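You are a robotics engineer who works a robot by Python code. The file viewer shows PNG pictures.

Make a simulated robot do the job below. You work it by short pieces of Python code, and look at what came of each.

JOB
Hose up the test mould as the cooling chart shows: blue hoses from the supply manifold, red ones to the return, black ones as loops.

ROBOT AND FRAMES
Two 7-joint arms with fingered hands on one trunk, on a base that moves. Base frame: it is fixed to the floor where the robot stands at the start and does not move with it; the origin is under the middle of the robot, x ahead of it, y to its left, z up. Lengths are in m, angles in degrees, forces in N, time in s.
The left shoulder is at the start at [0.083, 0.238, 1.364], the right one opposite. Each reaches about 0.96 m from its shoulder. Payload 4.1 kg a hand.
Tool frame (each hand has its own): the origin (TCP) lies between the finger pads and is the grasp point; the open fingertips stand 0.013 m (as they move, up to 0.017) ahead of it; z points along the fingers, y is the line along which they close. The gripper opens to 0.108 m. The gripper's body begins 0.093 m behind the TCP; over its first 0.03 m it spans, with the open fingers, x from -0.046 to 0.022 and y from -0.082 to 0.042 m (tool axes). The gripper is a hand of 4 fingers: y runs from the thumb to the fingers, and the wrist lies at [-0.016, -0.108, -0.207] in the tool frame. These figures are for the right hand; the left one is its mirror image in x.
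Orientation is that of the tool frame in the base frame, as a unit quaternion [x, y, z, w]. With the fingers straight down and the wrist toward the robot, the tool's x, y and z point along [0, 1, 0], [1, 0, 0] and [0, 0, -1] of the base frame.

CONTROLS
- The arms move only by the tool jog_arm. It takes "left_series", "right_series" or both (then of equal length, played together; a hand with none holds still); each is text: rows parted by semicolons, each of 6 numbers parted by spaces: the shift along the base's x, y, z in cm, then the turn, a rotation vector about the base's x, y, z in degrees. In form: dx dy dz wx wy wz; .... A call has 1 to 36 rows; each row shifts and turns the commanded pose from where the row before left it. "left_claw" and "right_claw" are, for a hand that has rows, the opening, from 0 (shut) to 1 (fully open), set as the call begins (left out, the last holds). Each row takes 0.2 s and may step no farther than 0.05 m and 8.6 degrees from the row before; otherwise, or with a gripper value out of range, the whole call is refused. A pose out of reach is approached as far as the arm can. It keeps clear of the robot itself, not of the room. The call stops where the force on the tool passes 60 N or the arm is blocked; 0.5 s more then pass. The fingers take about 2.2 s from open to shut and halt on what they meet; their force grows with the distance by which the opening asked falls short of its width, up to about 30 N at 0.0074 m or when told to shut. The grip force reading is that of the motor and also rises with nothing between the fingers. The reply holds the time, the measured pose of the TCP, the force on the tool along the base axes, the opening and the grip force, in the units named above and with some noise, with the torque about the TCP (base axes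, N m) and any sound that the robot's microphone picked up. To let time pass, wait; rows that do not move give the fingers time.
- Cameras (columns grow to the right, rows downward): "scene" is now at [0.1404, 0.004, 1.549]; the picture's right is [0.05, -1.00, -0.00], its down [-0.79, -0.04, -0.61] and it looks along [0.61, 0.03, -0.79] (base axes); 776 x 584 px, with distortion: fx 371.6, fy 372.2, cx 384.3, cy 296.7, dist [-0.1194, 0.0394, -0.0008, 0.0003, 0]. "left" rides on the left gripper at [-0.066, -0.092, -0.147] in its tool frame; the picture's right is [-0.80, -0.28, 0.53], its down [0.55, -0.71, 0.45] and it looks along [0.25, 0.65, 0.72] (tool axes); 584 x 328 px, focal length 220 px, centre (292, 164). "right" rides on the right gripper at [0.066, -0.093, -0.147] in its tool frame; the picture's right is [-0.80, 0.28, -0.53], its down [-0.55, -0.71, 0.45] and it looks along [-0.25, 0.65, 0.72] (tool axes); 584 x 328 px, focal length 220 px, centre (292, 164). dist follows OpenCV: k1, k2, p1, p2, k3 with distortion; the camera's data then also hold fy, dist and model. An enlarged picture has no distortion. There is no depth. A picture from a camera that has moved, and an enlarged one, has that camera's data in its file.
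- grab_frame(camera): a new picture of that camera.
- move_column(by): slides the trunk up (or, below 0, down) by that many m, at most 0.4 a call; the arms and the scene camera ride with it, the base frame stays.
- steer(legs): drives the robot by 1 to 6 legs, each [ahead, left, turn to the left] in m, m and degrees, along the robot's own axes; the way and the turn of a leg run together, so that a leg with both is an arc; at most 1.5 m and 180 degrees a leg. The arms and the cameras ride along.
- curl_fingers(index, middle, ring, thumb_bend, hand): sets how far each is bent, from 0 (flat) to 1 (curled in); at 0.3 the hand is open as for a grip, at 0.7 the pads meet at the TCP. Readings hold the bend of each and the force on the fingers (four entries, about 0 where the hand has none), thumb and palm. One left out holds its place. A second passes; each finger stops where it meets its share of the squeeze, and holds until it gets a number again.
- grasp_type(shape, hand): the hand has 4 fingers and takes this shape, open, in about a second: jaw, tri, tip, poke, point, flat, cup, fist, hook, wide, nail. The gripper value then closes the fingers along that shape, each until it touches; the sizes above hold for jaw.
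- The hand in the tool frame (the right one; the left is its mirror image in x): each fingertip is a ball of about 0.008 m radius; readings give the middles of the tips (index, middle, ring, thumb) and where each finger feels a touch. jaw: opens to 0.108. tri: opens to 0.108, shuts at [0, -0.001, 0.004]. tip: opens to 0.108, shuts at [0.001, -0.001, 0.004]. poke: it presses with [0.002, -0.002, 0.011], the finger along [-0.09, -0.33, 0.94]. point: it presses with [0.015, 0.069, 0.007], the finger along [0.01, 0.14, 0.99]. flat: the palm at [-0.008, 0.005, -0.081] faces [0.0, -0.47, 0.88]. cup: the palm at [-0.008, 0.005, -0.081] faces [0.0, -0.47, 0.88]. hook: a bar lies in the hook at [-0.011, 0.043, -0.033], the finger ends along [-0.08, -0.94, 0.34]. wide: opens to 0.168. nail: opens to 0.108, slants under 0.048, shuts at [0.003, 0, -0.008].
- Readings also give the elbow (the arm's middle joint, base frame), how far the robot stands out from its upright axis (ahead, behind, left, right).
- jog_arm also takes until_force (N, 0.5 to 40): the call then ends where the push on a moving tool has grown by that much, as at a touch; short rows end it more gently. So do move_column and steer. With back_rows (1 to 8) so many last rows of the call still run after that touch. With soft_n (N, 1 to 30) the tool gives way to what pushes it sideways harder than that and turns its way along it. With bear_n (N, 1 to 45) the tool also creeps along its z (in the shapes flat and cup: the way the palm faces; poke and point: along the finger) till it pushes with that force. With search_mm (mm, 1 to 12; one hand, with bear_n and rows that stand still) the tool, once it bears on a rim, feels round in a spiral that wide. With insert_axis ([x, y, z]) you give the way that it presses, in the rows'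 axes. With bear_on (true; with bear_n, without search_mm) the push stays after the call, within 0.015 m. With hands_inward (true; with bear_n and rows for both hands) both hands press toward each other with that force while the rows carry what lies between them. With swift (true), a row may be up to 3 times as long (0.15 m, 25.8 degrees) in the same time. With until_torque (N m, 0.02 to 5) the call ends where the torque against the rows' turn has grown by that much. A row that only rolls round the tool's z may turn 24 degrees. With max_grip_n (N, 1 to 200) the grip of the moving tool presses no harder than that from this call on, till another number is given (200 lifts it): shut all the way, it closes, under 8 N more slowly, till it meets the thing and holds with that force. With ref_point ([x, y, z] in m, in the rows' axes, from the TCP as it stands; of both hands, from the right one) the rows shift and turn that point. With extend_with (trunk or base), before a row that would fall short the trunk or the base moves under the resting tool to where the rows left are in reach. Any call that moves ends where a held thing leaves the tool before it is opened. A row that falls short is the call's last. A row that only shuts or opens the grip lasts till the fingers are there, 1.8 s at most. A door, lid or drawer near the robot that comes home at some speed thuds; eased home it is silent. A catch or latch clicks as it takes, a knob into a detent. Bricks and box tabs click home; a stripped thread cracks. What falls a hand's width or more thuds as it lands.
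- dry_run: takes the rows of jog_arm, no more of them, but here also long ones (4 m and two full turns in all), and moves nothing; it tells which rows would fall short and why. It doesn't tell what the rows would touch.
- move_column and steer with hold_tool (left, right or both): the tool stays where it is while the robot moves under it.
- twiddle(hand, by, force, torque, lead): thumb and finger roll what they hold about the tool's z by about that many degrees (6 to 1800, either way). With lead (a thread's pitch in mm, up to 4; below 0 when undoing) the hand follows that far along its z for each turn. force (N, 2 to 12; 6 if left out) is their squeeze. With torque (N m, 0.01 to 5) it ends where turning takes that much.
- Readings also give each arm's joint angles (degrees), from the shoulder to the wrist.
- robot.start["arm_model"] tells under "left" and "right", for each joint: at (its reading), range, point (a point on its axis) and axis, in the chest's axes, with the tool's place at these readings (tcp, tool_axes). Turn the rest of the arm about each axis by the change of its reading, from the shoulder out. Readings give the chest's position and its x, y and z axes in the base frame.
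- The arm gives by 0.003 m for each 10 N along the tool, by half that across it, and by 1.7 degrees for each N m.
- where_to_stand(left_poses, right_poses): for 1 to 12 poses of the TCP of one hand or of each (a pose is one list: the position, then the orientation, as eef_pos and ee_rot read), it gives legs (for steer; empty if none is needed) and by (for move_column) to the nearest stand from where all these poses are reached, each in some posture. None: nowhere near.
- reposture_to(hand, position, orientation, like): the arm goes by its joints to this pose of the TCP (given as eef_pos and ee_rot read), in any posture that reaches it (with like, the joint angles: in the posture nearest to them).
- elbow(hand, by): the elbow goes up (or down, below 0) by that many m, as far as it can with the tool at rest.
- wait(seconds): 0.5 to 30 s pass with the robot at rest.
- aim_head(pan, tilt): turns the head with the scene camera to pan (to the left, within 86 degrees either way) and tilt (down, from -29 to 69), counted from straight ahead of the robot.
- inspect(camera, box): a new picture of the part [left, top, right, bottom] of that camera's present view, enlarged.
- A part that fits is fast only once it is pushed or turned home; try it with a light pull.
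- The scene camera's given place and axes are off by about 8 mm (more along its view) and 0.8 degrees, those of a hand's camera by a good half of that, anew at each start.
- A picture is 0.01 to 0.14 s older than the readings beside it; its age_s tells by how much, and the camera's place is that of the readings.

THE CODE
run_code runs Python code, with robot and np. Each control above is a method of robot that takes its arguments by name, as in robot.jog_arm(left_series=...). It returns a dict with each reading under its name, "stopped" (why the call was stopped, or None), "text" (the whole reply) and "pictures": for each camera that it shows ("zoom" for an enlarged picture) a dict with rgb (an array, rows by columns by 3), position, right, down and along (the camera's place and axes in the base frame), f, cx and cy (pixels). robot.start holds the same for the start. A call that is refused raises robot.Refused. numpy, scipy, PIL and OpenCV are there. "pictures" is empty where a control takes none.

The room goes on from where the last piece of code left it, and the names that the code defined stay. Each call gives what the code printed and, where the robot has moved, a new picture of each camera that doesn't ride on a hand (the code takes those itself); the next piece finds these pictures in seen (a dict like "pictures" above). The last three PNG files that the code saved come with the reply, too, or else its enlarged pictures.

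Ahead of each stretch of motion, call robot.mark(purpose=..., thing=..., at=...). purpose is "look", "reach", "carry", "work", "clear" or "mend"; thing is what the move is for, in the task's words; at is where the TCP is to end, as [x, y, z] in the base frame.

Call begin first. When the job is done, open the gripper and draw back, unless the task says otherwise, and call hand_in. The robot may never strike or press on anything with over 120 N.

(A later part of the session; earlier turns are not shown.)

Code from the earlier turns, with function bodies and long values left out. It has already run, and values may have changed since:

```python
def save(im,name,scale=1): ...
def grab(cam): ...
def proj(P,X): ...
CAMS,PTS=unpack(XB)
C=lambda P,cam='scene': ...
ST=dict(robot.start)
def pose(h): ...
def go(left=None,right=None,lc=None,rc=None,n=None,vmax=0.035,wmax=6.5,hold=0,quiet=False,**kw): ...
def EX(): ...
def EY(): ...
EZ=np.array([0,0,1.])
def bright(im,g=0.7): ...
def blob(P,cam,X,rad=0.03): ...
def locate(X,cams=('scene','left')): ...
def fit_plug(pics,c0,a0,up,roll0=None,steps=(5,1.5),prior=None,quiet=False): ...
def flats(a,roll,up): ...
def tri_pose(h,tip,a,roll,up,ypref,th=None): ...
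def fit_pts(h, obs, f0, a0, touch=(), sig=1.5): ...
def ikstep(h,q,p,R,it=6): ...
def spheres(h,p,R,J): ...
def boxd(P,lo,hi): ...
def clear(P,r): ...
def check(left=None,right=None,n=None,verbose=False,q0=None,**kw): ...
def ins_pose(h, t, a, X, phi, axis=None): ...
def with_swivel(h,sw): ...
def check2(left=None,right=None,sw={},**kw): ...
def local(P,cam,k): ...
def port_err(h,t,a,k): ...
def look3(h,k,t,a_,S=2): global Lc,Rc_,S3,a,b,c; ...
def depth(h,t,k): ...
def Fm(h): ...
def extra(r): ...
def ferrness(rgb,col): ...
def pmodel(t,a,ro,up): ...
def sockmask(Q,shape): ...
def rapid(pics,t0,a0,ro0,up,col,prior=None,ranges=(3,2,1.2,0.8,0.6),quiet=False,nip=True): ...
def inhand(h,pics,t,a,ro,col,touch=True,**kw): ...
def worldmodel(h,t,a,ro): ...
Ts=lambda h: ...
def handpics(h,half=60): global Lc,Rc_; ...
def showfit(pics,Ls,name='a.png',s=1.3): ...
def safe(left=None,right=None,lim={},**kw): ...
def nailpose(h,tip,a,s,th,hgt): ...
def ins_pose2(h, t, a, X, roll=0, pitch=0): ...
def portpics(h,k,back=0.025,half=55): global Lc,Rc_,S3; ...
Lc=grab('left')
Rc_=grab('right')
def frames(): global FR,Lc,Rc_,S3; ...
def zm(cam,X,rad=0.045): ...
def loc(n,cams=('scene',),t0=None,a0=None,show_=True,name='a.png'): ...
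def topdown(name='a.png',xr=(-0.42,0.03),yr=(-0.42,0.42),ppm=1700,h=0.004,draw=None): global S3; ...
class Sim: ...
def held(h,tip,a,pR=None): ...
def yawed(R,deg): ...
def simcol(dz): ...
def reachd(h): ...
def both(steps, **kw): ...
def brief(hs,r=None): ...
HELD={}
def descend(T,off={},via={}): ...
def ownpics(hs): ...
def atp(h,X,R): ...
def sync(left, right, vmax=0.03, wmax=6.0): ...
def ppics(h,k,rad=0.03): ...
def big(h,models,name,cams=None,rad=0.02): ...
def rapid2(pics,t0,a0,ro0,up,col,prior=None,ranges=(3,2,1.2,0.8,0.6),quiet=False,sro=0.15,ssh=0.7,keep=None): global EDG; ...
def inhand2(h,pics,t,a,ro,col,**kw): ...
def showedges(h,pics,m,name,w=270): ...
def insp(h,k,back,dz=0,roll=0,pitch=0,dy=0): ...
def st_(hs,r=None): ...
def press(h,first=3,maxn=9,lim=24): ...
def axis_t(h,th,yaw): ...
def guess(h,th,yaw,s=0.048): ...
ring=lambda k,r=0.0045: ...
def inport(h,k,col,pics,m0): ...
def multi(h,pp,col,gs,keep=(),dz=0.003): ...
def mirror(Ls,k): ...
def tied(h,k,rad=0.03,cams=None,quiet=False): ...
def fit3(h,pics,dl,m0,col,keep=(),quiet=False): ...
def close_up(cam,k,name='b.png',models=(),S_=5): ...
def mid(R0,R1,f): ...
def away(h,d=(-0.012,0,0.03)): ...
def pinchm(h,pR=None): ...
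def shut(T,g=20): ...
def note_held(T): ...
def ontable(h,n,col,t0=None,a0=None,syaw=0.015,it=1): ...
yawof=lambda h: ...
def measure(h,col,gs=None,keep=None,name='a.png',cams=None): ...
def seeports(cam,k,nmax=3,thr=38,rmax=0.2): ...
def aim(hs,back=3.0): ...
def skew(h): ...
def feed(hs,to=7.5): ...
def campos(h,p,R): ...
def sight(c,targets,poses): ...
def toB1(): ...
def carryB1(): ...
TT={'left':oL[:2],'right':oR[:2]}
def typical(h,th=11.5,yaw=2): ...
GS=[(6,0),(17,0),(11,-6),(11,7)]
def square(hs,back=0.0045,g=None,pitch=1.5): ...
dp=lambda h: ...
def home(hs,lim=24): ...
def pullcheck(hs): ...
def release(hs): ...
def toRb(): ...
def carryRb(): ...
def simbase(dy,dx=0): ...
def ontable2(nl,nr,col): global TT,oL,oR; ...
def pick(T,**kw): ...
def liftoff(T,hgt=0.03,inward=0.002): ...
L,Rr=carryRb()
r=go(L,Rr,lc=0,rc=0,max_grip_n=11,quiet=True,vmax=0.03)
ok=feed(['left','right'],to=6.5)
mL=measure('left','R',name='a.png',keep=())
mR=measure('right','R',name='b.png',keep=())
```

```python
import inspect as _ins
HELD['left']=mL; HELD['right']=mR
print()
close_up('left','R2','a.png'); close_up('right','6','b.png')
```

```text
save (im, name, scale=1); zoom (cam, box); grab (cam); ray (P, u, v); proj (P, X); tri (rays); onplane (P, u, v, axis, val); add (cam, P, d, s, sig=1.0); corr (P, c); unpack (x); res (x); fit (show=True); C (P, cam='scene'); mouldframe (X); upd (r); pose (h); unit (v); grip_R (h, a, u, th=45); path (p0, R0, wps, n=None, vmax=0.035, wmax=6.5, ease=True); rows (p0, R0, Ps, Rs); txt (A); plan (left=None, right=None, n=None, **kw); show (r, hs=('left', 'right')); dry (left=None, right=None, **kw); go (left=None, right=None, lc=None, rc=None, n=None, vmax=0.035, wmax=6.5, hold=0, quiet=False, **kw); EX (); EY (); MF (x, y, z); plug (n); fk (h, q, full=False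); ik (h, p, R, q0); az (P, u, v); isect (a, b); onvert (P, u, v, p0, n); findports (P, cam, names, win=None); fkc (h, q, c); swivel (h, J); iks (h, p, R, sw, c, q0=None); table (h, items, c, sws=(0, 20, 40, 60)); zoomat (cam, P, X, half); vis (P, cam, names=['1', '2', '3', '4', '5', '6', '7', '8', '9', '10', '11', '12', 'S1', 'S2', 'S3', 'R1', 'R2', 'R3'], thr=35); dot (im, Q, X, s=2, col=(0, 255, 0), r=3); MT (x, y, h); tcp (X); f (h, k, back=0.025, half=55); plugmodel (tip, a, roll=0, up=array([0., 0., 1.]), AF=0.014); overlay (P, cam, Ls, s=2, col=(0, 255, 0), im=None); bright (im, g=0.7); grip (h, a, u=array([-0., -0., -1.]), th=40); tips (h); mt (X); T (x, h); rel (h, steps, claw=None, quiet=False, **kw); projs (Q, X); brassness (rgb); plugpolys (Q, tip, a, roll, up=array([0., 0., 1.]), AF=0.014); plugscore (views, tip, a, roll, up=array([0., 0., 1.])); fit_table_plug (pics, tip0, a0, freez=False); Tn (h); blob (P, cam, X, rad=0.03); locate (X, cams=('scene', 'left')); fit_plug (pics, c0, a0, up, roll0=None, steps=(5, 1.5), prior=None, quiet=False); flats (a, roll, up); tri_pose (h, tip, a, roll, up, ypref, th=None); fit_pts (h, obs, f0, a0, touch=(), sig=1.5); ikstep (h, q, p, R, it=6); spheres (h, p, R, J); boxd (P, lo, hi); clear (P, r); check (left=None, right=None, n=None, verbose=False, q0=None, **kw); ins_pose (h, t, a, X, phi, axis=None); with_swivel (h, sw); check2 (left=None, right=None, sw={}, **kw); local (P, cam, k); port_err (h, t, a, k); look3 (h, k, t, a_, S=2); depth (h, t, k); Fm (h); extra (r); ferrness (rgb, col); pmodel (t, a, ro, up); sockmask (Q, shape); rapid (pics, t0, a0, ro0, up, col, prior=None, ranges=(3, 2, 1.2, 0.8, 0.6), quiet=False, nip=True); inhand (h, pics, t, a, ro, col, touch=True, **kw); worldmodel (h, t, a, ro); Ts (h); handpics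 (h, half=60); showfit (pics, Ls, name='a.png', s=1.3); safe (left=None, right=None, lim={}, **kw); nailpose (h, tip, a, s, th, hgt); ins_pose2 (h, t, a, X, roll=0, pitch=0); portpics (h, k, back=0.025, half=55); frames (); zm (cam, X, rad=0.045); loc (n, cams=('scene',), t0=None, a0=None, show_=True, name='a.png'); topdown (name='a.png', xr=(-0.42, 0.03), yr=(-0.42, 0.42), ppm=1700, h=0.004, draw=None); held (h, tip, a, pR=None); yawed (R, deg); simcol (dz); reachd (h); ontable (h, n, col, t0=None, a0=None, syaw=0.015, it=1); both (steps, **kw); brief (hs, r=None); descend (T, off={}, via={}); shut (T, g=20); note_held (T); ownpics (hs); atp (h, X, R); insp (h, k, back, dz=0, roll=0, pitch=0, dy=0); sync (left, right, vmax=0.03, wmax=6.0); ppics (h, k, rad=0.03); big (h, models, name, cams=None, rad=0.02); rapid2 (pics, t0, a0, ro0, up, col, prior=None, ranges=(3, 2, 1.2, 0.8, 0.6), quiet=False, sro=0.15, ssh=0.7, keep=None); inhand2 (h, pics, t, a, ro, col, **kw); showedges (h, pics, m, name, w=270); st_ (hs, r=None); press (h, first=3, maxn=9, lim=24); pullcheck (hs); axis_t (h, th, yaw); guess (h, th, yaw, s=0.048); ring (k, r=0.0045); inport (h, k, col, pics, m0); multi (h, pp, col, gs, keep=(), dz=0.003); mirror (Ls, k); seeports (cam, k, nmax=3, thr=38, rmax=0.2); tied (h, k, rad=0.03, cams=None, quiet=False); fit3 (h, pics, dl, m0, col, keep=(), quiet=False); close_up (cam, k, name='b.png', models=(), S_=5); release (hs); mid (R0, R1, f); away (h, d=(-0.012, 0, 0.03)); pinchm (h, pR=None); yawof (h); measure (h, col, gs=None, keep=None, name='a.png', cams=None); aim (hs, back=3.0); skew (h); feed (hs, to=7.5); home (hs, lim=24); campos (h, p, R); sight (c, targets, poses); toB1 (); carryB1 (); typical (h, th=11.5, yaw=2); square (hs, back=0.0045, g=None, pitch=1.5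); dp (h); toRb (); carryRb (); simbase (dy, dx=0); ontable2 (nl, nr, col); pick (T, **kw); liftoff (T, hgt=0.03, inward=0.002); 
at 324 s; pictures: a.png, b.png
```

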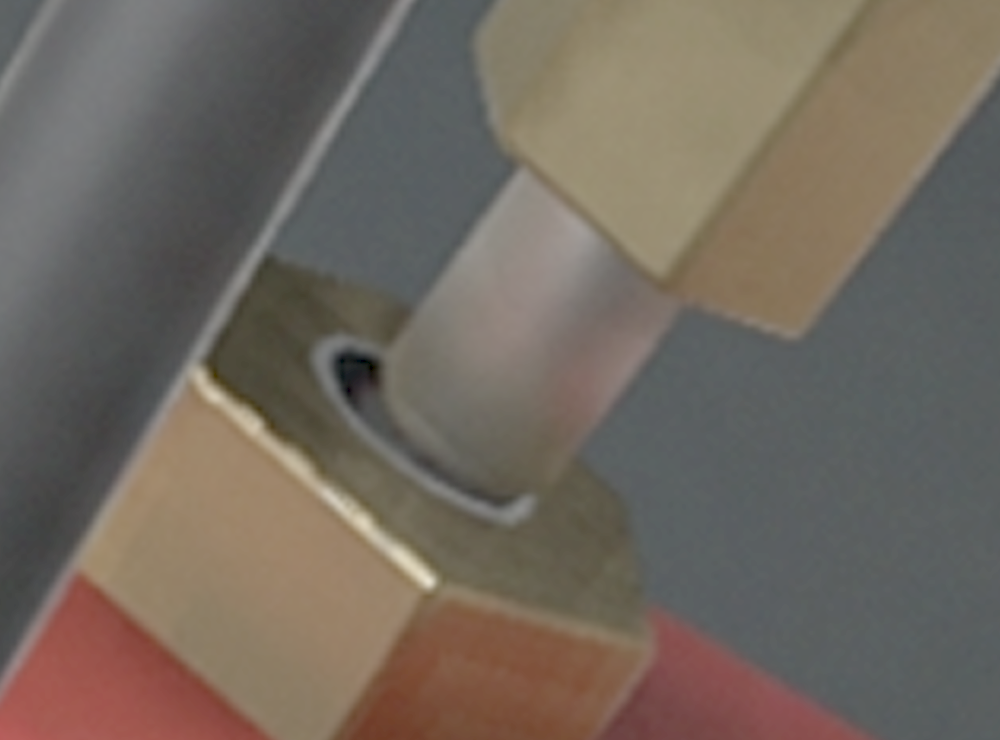

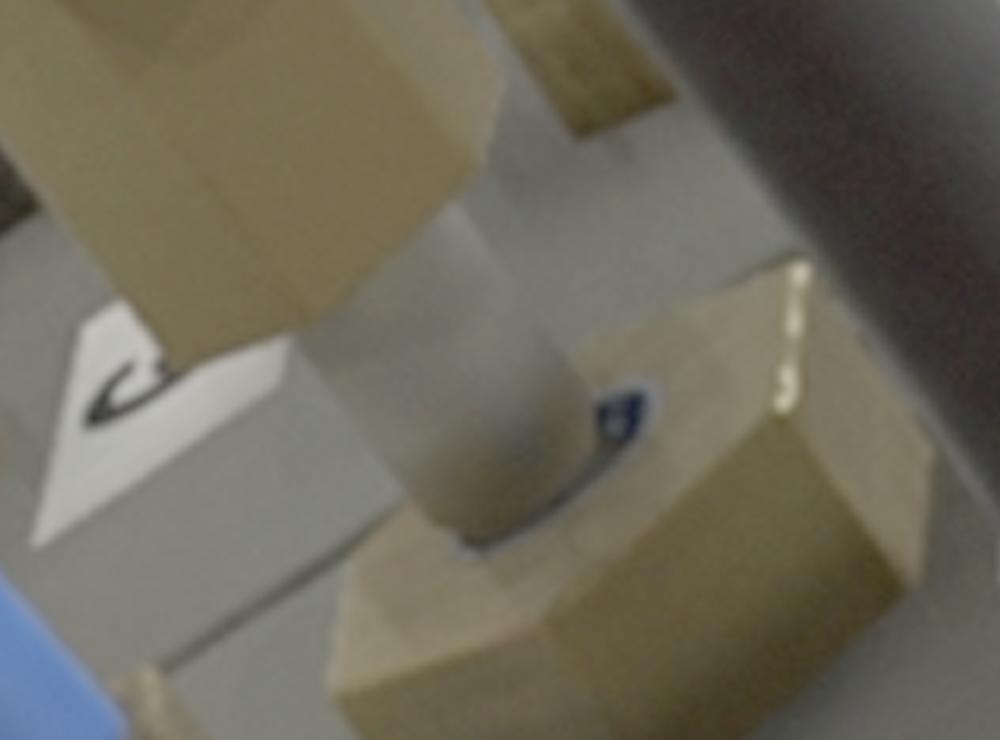

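```python
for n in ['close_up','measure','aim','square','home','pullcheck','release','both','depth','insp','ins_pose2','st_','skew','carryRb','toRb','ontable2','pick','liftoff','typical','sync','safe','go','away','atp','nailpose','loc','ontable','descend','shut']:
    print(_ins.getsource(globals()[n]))
for cam,k in (('left','R2'),('right','6')):
    P=grab(cam); X=PORT[k] if 'PORT' in globals() else None
    print(cam,k, X)
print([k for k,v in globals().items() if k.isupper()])
```

```text
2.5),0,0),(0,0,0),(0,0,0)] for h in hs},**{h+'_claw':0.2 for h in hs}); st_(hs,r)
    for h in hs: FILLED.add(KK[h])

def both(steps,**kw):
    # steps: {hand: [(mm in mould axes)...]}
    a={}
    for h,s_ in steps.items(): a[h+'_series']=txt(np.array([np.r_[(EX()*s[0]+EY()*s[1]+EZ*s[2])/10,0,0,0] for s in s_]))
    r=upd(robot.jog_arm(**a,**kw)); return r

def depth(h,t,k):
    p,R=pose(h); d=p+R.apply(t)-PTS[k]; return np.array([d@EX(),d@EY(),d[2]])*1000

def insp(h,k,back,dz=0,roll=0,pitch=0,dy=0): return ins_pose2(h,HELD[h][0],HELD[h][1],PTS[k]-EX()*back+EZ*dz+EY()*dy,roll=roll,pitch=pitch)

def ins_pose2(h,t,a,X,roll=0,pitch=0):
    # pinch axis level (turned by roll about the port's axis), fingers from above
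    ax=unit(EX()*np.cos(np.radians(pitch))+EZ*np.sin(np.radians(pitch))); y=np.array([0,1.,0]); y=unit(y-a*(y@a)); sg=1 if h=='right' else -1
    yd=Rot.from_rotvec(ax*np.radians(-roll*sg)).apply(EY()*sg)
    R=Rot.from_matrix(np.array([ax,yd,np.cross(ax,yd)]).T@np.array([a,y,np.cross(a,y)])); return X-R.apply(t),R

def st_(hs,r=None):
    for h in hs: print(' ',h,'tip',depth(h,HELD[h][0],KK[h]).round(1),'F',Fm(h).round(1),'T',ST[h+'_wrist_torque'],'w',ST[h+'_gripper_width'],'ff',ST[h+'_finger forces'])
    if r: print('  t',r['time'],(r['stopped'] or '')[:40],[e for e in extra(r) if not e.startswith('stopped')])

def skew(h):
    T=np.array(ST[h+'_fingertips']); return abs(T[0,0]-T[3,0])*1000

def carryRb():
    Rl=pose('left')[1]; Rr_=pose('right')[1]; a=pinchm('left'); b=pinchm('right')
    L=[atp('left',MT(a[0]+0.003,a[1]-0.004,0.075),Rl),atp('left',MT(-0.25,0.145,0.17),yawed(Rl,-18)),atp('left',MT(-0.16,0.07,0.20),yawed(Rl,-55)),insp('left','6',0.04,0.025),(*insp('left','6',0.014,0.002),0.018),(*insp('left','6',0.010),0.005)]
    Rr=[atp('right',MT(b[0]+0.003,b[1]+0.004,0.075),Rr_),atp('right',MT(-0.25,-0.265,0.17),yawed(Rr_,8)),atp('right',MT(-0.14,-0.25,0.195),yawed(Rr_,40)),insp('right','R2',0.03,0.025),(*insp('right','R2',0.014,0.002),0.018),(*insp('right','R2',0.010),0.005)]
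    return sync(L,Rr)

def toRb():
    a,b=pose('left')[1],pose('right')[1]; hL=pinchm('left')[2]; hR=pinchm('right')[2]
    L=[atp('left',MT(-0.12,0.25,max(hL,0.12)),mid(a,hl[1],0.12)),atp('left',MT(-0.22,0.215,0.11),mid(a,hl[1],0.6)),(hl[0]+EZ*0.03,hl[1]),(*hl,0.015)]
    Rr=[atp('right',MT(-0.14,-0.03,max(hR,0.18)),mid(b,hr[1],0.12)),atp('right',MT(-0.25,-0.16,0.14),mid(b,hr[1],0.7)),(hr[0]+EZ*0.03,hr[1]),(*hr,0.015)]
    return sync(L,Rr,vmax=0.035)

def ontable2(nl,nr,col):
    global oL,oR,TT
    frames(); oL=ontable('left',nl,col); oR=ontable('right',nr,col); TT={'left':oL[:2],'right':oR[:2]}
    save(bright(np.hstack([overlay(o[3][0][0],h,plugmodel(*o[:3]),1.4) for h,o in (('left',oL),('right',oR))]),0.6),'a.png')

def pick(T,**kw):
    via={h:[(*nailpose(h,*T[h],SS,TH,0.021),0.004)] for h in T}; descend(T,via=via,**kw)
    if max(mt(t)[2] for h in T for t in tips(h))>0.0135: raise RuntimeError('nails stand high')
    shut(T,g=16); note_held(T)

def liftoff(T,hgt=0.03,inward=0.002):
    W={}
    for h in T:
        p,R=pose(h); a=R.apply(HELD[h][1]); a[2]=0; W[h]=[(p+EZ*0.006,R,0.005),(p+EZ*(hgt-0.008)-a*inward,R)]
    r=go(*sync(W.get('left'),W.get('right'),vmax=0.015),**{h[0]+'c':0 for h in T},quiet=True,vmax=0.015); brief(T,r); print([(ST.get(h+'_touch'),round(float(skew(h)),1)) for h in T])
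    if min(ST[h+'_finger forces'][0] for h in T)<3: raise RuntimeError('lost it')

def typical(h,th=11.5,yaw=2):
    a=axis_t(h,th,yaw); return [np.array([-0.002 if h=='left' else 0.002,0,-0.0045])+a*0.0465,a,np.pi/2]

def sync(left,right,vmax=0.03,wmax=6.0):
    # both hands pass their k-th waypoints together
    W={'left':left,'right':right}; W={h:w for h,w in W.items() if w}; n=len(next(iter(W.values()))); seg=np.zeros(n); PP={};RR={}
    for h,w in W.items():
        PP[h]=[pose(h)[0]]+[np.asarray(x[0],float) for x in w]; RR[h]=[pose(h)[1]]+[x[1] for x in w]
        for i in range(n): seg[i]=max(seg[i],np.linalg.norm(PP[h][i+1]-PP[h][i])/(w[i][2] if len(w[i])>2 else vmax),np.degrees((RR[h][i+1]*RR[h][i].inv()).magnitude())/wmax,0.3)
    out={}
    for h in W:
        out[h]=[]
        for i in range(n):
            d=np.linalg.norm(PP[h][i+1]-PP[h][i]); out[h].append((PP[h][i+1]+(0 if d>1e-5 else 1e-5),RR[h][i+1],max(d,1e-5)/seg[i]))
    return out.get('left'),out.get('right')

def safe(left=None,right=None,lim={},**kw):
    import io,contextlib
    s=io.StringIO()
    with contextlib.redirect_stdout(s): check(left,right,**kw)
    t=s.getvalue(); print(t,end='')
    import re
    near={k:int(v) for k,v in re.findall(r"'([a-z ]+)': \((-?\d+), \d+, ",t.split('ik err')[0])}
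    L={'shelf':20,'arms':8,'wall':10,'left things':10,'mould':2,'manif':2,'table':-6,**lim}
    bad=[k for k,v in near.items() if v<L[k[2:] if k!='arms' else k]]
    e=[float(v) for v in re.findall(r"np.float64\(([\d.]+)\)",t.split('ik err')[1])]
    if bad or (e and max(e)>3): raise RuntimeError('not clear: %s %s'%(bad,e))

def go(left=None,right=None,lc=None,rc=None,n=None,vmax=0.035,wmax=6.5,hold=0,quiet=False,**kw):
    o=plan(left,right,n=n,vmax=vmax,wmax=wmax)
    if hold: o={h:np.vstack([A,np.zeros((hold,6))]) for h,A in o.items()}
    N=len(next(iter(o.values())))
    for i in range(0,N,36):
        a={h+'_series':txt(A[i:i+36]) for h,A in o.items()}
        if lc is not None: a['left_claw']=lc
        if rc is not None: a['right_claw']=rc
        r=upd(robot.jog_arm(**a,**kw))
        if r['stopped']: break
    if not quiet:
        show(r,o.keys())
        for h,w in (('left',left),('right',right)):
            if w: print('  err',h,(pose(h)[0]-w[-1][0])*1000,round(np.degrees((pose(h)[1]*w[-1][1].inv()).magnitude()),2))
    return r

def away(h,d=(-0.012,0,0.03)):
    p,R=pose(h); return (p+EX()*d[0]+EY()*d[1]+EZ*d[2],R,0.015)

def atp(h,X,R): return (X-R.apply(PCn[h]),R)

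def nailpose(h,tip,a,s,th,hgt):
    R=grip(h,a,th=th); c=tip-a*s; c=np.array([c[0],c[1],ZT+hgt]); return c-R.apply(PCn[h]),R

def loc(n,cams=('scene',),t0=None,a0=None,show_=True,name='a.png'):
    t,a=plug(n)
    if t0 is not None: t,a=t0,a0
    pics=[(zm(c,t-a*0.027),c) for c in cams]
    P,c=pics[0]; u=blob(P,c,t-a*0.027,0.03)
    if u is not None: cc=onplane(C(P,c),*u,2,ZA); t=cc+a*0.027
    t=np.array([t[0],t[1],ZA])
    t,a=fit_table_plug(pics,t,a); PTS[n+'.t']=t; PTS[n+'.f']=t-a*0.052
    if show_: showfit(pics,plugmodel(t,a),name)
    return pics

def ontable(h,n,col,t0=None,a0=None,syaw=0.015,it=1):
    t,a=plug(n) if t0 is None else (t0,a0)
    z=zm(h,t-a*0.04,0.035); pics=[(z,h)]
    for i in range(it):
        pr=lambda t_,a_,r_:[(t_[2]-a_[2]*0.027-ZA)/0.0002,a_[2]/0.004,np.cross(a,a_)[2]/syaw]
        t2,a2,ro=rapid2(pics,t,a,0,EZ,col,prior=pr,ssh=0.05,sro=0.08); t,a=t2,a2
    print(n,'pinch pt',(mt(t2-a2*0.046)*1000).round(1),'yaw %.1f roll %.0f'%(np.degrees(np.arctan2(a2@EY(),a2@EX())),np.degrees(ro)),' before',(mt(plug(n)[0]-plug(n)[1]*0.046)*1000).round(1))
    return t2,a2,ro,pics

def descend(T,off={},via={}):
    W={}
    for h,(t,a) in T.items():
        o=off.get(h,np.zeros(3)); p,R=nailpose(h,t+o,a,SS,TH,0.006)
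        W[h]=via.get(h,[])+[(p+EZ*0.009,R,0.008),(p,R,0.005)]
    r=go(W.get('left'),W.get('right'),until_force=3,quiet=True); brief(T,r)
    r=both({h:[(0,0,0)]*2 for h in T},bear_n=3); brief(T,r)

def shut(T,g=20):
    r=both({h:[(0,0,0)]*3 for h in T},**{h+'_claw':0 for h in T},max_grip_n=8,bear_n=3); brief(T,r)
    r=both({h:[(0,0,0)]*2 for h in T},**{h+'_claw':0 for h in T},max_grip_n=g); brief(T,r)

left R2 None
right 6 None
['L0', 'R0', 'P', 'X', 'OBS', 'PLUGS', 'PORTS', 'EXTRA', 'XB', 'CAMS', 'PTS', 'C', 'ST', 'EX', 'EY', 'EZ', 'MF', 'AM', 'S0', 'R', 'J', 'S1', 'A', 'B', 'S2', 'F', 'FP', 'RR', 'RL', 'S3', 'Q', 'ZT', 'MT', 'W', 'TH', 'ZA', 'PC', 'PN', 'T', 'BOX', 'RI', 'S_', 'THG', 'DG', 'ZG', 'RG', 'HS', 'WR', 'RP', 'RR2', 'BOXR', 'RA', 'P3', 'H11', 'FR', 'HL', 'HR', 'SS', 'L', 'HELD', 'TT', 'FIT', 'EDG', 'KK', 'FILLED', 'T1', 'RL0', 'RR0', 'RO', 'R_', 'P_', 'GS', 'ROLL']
at 324 s; pictures: none, as the robot has not moved
```

```python
for cam,k in (('left','R2'),('right','6')):
    P=C(grab(cam),cam); X=PTS[k]
    print(cam,k, np.array(proj(P,X+EZ*0.01))-np.array(proj(P,X)))
st_(['left','right'])
```

```text
left R2 [-5.2388 -3.2321]
right 6 [ 5.331  -3.4736]
  left tip [ 0.5 -0.6 -0.4] F [ 0.3  1.  -0.4] T [0.05, 0.01, 0.02] w 0.003 ff [5.8, 0.0, 0.0, 0.1, 5.9, 0.0]
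  right tip [ 0.6  0.1 -0.9] F [-0.7  0.3 -1.3] T [0.0, 0.0, -0.02] w 0.0035 ff [7.3, 0.0, 0.0, 0.0, 7.4, 0.2]
at 324 s; pictures: none, as the robot has not moved
```

```python
robot.mark(purpose='work',thing='red hose plugs into port 6 and R2',at=list(map(float,pose('right')[0]+EX()*0.015)))
ok=feed(['left','right'],to=6.5); print(ok)
mL=measure('left','R',keep=(),name='a.png'); mR=measure('right','R',keep=(),name='b.png')
```

```text
left tip [3.4 1.  1.5] F [-3.5  1.9 -0.1] T [0.0, -0.03, 0.02] w 0.003 ff [7.4, 0.0, 0.0, 0.2, 9.9, 0.1]
  right tip [ 5.3 -0.4  2.2] F [-4.3 -1.6 -1.1] T [-0.02, -0.01, -0.05] w 0.0026 ff [7.4, 0.0, 0.0, 0.0, 10.0, 0.0]
  t 325.3  []
  skew [np.float64(0.1), np.float64(0.6)]
{'left': np.False_, 'right': np.True_}
  tie left [('9', [0.8, 0.3, 0.6], 71)]
  tie right [('3', [0.1, -0.1, -0.2], 74)]
  tie scene [('3', [0.2, -0.0, 0.2], 68), ('9', [0.1, 0.0, 0.1], 62)]
  edges [('left', 6, 12, 0), ('right', 93, 0, 0), ('scene', 33, 11, 0)] moved [ 1.1 -0.9  0.2  0.1  0.7  0.1] shifts [-0.4  0.4 -0.8 -0.2  0.2 -0.3] sd mm [0.4 0.3 0.4] deg [0.5 0.5]
  left tip [0.0447 0.0018 0.0072] theta 14.0 yaw 2.8 roll 83.4
tip rel port (mm) [ 4.5 -0.1  0.9] axis yaw,pitch [-0.1  0.2]
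  tie right []
  tie left [('R1', [0.7, 0.2, 0.6], 40)]
  tie scene []
  edges [('right', 4, 0, 0), ('left', 94, 4, 0), ('scene', 30, 18, 0)] moved [-0.8 -0.2 -1.1  0.3 -1.  -0.1] shifts [-0.   0.   0.2 -0.  -0.1 -0.2] sd mm [0.4 0.4 0.4] deg [0.8 0.5]
  right tip [-0.0434  0.0016  0.0048] theta 11.3 yaw 1.9 roll 99.0
tip rel port (mm) [ 4.5 -0.2 -0.1] axis yaw,pitch [0.6 0.6]
at 325 s; pictures: scene, a.png, b.png
```

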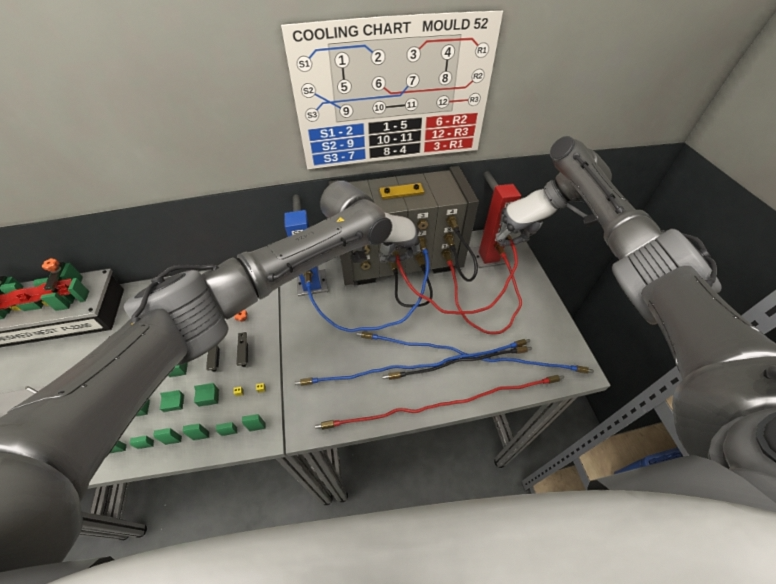

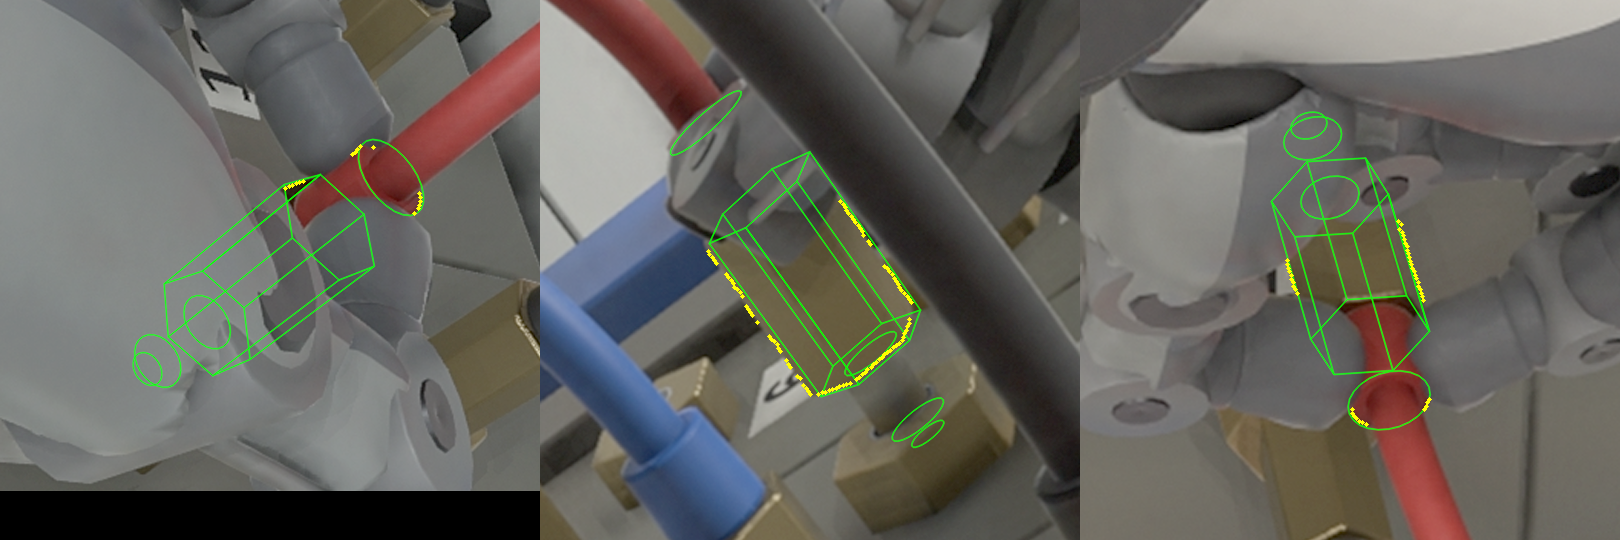

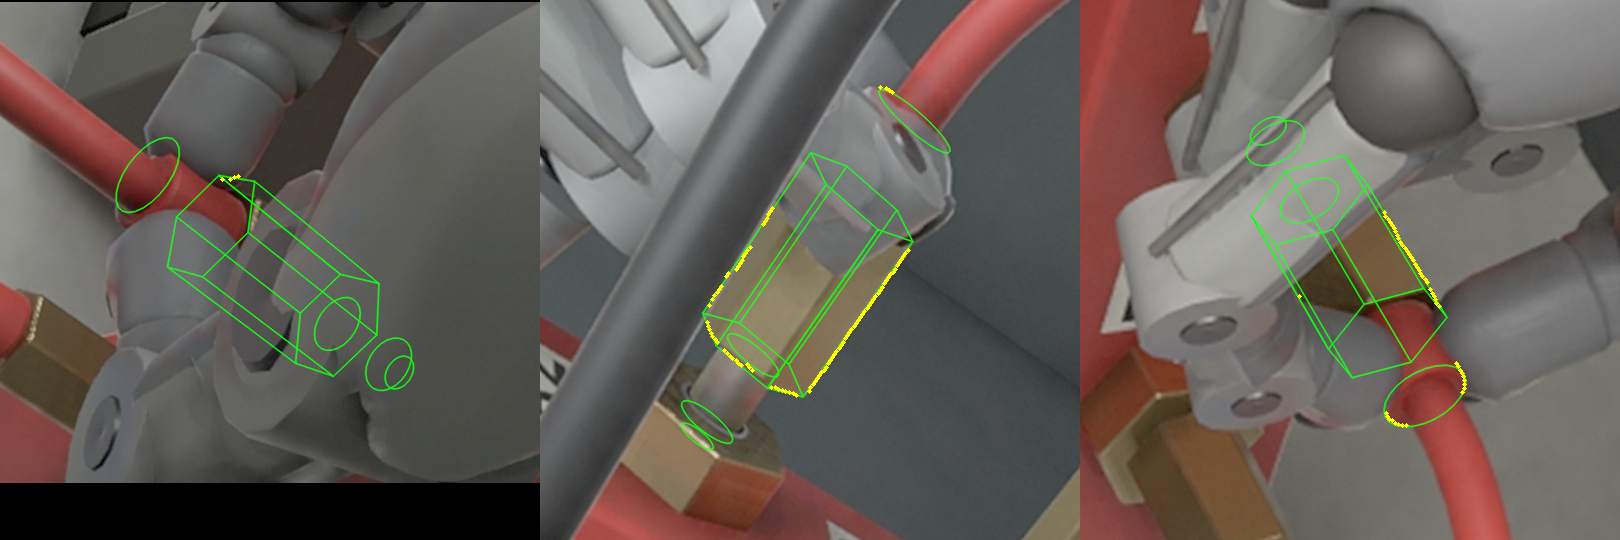

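```python
HELD['left']=mL; HELD['right']=mR
n=home(['left','right']); print('snaps',n)
if n>=2:
    print(pullcheck(['left','right']))
close_up('left','R2','a.png'); close_up('right','6','b.png')
```

```text
left tip [11.1 -0.5  1. ] F [-11.9   3.2  -1.1] T [-0.01, -0.01, 0.1] w 0.0023 ff [25.0, 0.0, 0.0, 0.0, 32.5, 0.1]
  right tip [10.5 -2.3 -0.9] F [-16.2  -0.8  -1.3] T [0.03, 0.03, -0.11] w 0.0026 ff [27.5, 0.1, 0.0, 0.0, 32.9, 0.1]
  t 327.2  []
  left tip [11.4  0.6  1.5] F [-13.7   3.5  -2.5] T [-0.03, 0.0, 0.18] w 0.0024 ff [25.5, 0.1, 0.1, 0.1, 34.1, 0.0]
  right tip [10.9 -2.6 -1.4] F [-20.9  -0.8  -1. ] T [-0.01, -0.05, -0.09] w 0.0028 ff [29.1, 0.0, 0.0, 0.0, 35.8, 0.0]
  t 327.9  []
  left tip [13.8  0.1  2.2] F [-11.4   2.   -1.4] T [-0.03, -0.03, 0.1] w 0.0024 ff [25.8, 0.0, 0.0, 0.1, 32.3, 0.0]
  right tip [ 9.9 -4.4 -2.1] F [-28.1   0.2  -1.6] T [0.01, -0.08, -0.12] w 0.0031 ff [31.2, 0.1, 0.0, 0.1, 40.9, 0.0]
  t 328.6  []
  left tip [16.8  0.8  1. ] F [-15.1   2.8  -2.9] T [0.0, -0.04, 0.15] w 0.0024 ff [25.9, 0.1, 0.0, 0.0, 34.6, 0.1]
  right tip [ 9.9 -4.4 -2.1] F [-28.1  -0.9  -1.7] T [0.01, -0.08, -0.1] w 0.0034 ff [30.9, 0.0, 0.1, 0.1, 42.0, 0.1]
  t 329.3  ['heard: snap']
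snaps 1
at 329 s; pictures: scene, a.png, b.png
```

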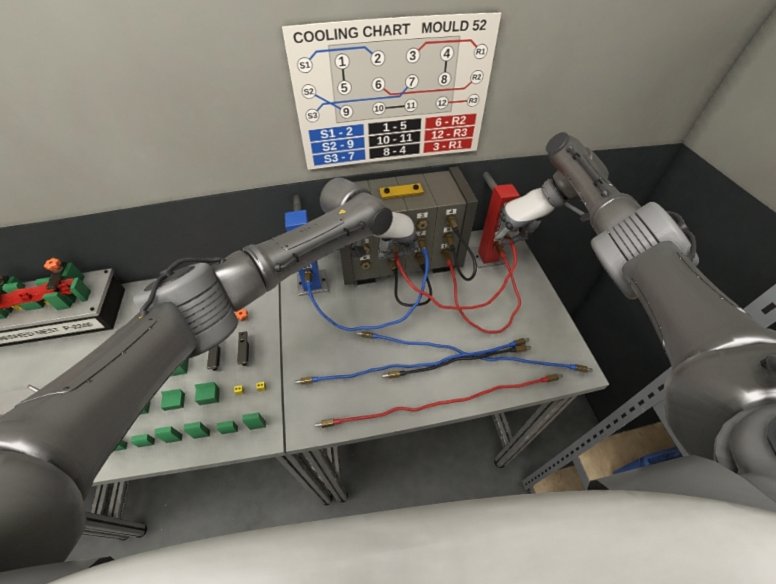

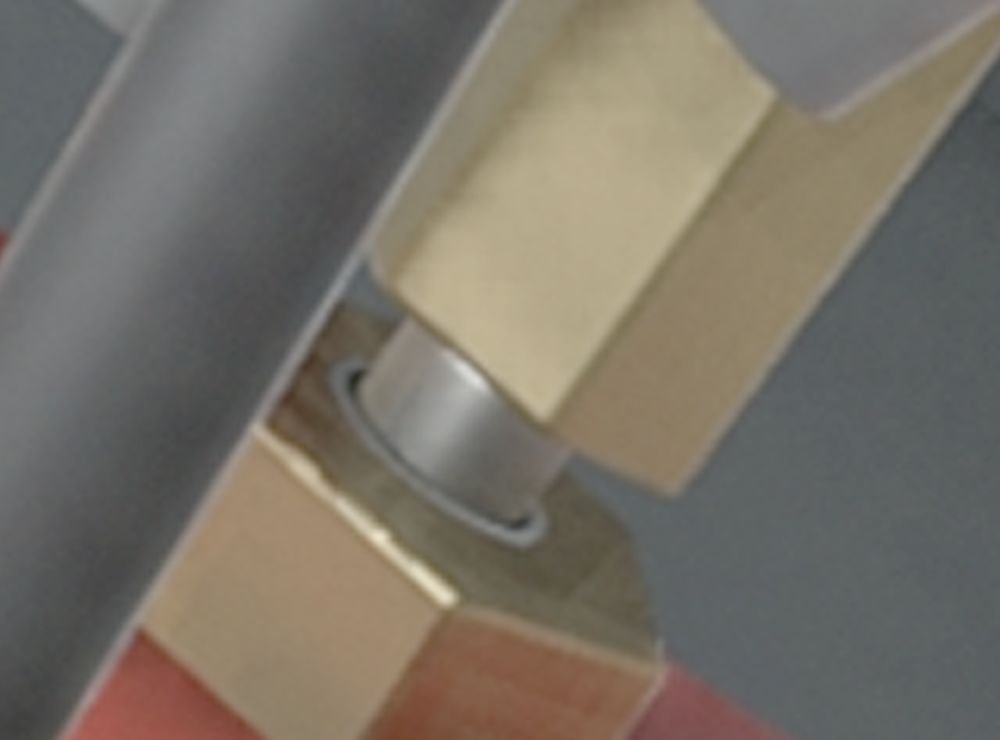

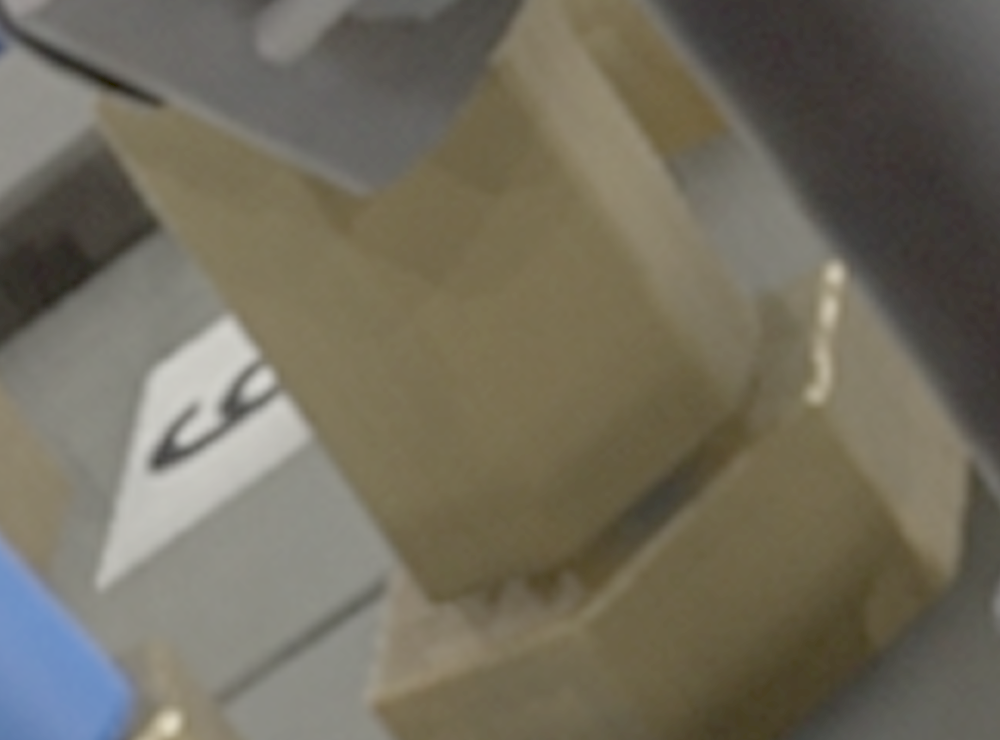

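```python
mR2=measure('right','R',keep=(),name='b.png')
p,R=pose('right'); A=R.apply(HELD['right'][1]); print('hand-predicted axis yaw,pitch',np.degrees(np.arctan2(A@EY(),A@EX())),np.degrees(np.arcsin(A[2])))
print(ST['right_fingertips'],skew('right'), ST.get('right_touch'))
print(ST['right_joints'] if 'right_joints' in ST else [k for k in ST])
```

```text
tie right []
  tie left []
  tie scene []
  edges [('right', 3, 0, 0), ('left', 106, 3, 0), ('scene', 30, 6, 0)] moved [-0.9  0.6  0.2  3.1  1.6 -0.9] shifts [ 0.1 -0.1  0.2 -0.2 -0.2 -0.1] sd mm [0.4 0.4 0.4] deg [1.2 0.6]
  right tip [-0.0427  0.0058  0.0024] theta 8.5 yaw 7.1 roll 94.2
tip rel port (mm) [ 8.8 -0.1  0. ] axis yaw,pitch [5.8 2.9]
hand-predicted axis yaw,pitch 0.5215226381182084 0.09463241794601526
[[0.0041, 0.0088, -0.007], [-0.0089, -0.0031, -0.0631], [-0.0268, -0.0039, -0.0712], [0.0019, -0.0116, -0.0095]] 2.2000000000000006 [[0.0029, 0.0053, -0.0062], None, None, [-0.001, -0.0049, -0.0031]]
['stopped', 'text', 'time', 'left_eef_pos', 'left_ee_rot', 'left_force', 'left_wrist_torque', 'left_gripper_width', 'left_grasp_force', 'left_shape', 'left_bend', 'left_finger forces', 'left_fingertips', 'left_joint angles', 'left_elbow', 'right_eef_pos', 'right_ee_rot', 'right_force', 'right_wrist_torque', 'right_gripper_width', 'right_grasp_force', 'right_shape', 'right_bend', 'right_finger forces', 'right_fingertips', 'right_joint angles', 'right_elbow', 'trunk travel left (down, up)', 'robot x, y, heading', 'stands out', 'chest position', 'chest axes', 'head pan, tilt', 'pictures', 'arm_model', "right joints allow a turn about the tool's z of", "left joints allow a turn about the tool's z of", 'left hand out of reach, approached as far as the arm can', 'right_touch', 'left_mean force', 'right_mean force', 'stopped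 in row 8 (right hand)', 'stopped in row 4 (right hand)', 'stopped in row 5 (right hand)', 'left_touch', 'stopped in row 9 (left hand)', 'heard', 'stopped in row 1 (right hand)', 'stopped in row 6 (left hand)', 'stopped in row 6 (right hand)', 'stopped in row 5 (left hand)', 'stopped in row 7 (left hand)']
at 329 s; pictures: b.png
```

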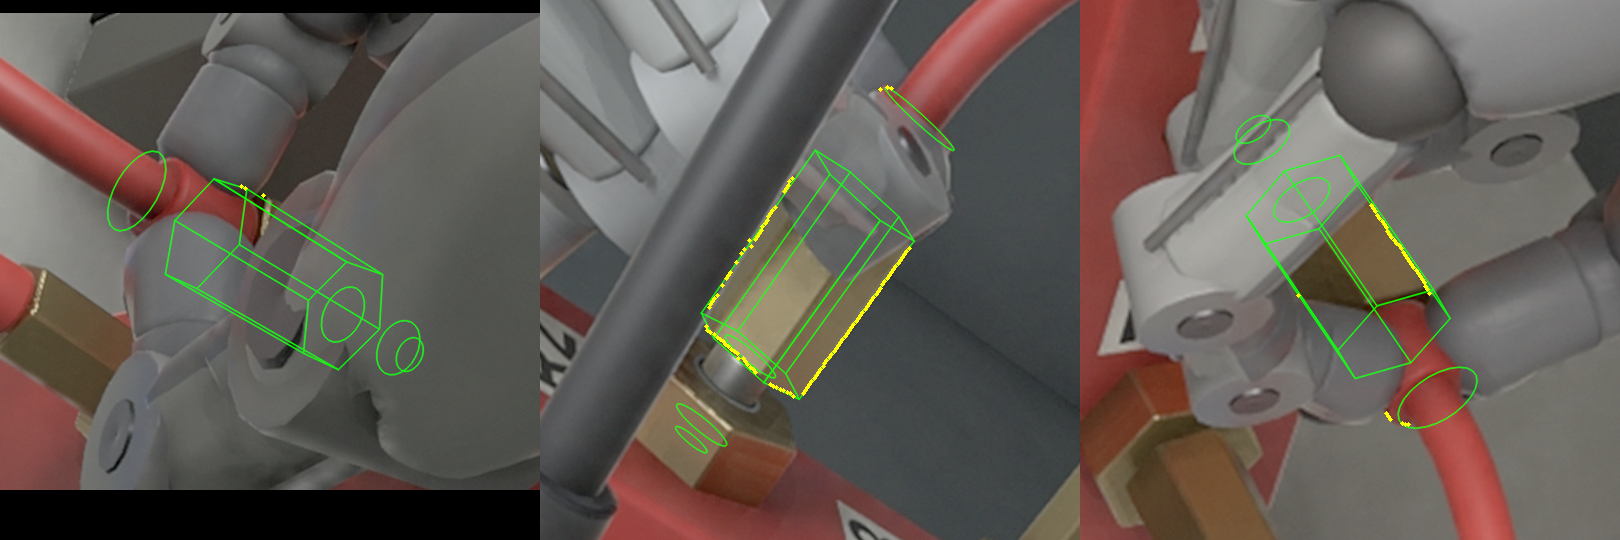

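```python
robot.mark(purpose='mend',thing='red hose plug cocked in R2',at=list(map(float,pose('right')[0]+EY()*0.004)))
bl=-min(-Fm('left')[0]/2.2+2.2,13)/3
r=both({'right':[(-3,0.8,0.4),(-2.5,0.9,0.4),(-1.5,0.8,0.4)],'left':[(bl,0,0)]*3},right_claw=0,left_claw=0); st_(['left','right'],r)
mR2=measure('right','R',keep=(),name='b.png')
```

```text
left tip [16.6  0.8  1. ] F [ 4.2  0.7 -0.8] T [0.0, 0.01, 0.02] w 0.0013 ff [25.4, 0.1, 0.0, 0.1, 26.1, 0.0]
  right tip [11.4 -0.7 -0.9] F [-13.5  -4.5  -1.6] T [0.05, 0.01, -0.15] w 0.0029 ff [27.1, 0.0, 0.1, 0.1, 42.2, 0.1]
  t 330.5  []
  tie right []
  tie left []
  tie scene []
  edges [('right', 1, 2, 0), ('left', 77, 0, 0), ('scene', 27, 0, 0)] moved [ 2.7 -0.5 -0.4  1.3  0.9 -0.2] shifts [-0.2 -0.1 -0.1  0.3  0.1 -0.1] sd mm [0.4 0.5 0.4] deg [1.3 0.8]
  right tip [-0.0462  0.0025  0.0046] theta 9.7 yaw 4.0 roll 98.0
tip rel port (mm) [14.1  0.2 -0.2] axis yaw,pitch [2.6 1.8]
at 330 s; pictures: scene, b.png
```

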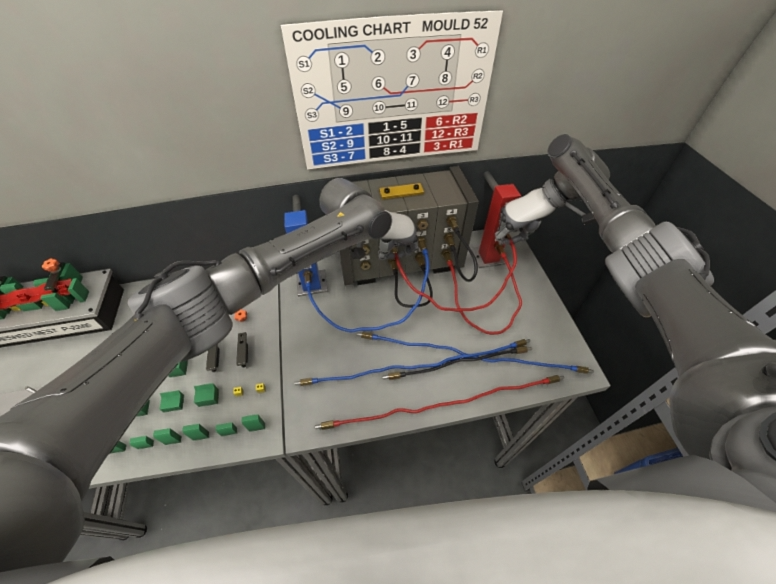

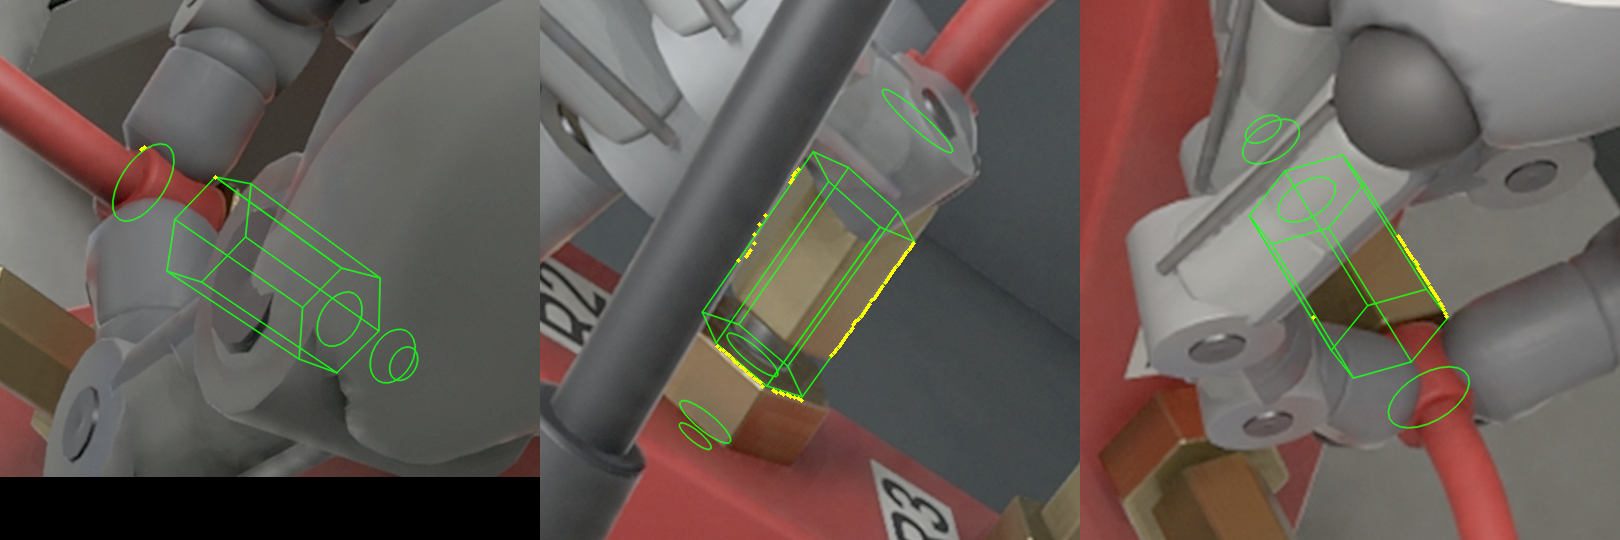

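```python
robot.mark(purpose='work',thing='red hose plug into R2',at=list(map(float,pose('right')[0]+EX()*0.005)))
n=0
for i in range(4):
    r=both({'right':[(2.2,0.3,0.25)]},right_claw=0); st_(['right'],r); n+=r['text'].count('snap')
    if n or -Fm('right')[0]>23: break
close_up('left','R2','a.png')
```

```text
right tip [11.8 -0.4 -0.5] F [-16.2  -4.6  -2.7] T [0.03, 0.01, -0.19] w 0.0027 ff [27.0, 0.1, 0.1, 0.1, 45.0, 0.1]
  t 331.2  []
  right tip [14.3  1.2 -0.9] F [-12.6  -5.4  -1.1] T [0.0, 0.0, -0.18] w 0.0026 ff [26.1, 0.1, 0.0, 0.0, 45.4, 0.0]
  t 331.9  ['heard: snap']
at 332 s; pictures: scene, a.png
```

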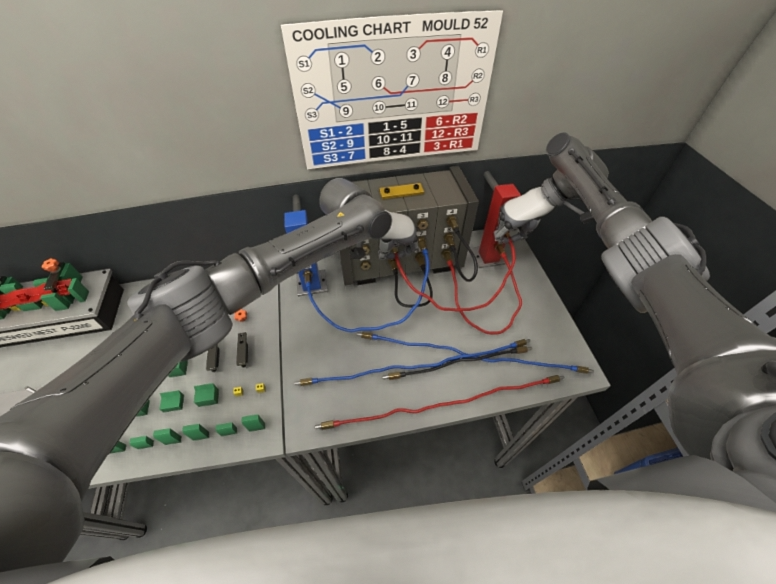

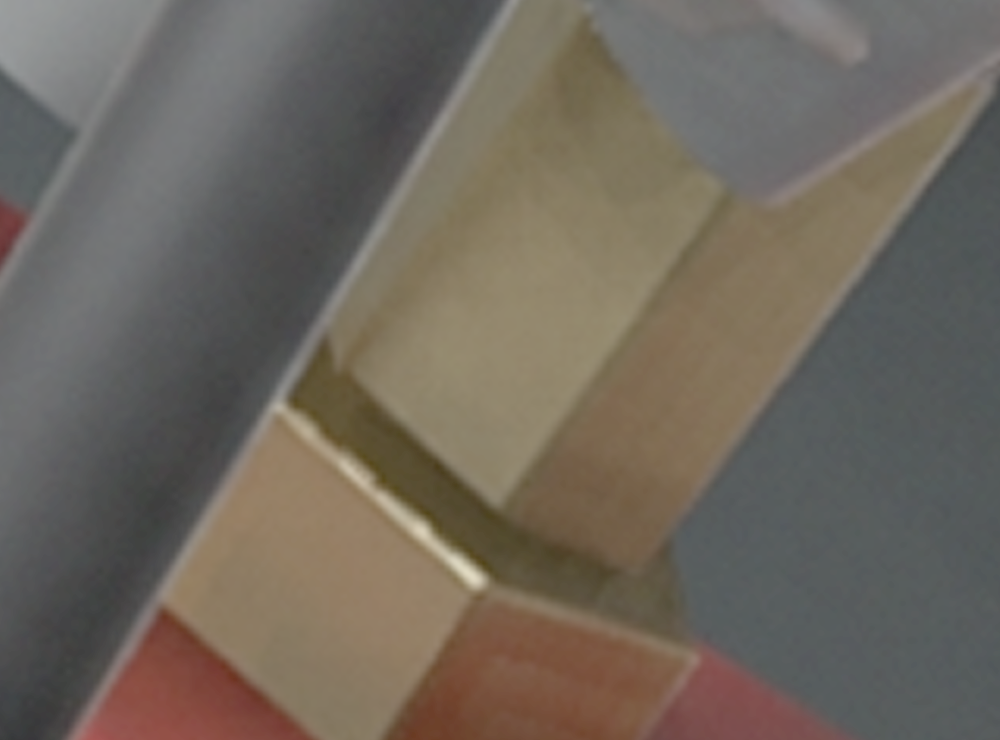

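```python
r=both({'right':[(-2.7,-0.9,-0.3)]*3},right_claw=0); st_(['right'],r)
for i in range(3):
    if Fm('right')[0]>=4 or dp('right')<11: break
    r=both({'right':[(-1.8,0,0)]},right_claw=0); st_(['right'],r)
if Fm('right')[0]>=4 and dp('right')>12:
    robot.mark(purpose='clear',thing='red hose 6-R2',at=list(map(float,pose('right')[0])))
    release(['left','right'])
frames(); 
for n in ['RcL','RcR']: loc(n,show_=False)
topdown('a.png')
```

```text
right tip [13.7  0.9 -0.4] F [10.6 -1.7 -2.6] T [0.0, 0.09, -0.07] w 0.0021 ff [25.9, 0.0, 0.1, 0.0, 29.8, 0.1]
  t 333.0  []
  left tip [13.7 -0.1  1. ] F [ 0.   0.6 -0.6] T [0.01, 0.02, 0.01] w 0.0226 ff [0.1, 0.1, 0.0, 0.0, 0.1, 0.0]
  right tip [12.1  1.4  0. ] F [ 0.6 -0.3  0.8] T [0.03, -0.02, 0.01] w 0.0227 ff [0.1, 0.0, 0.0, 0.0, 0.1, 0.0]
  t 334.2  []
plug centre [-0.3531  0.2466  0.007 ] yaw 90.1 score 468
plug centre [-0.3528 -0.259   0.007 ] yaw -90.3 score 500
at 334 s; pictures: scene, a.png
```

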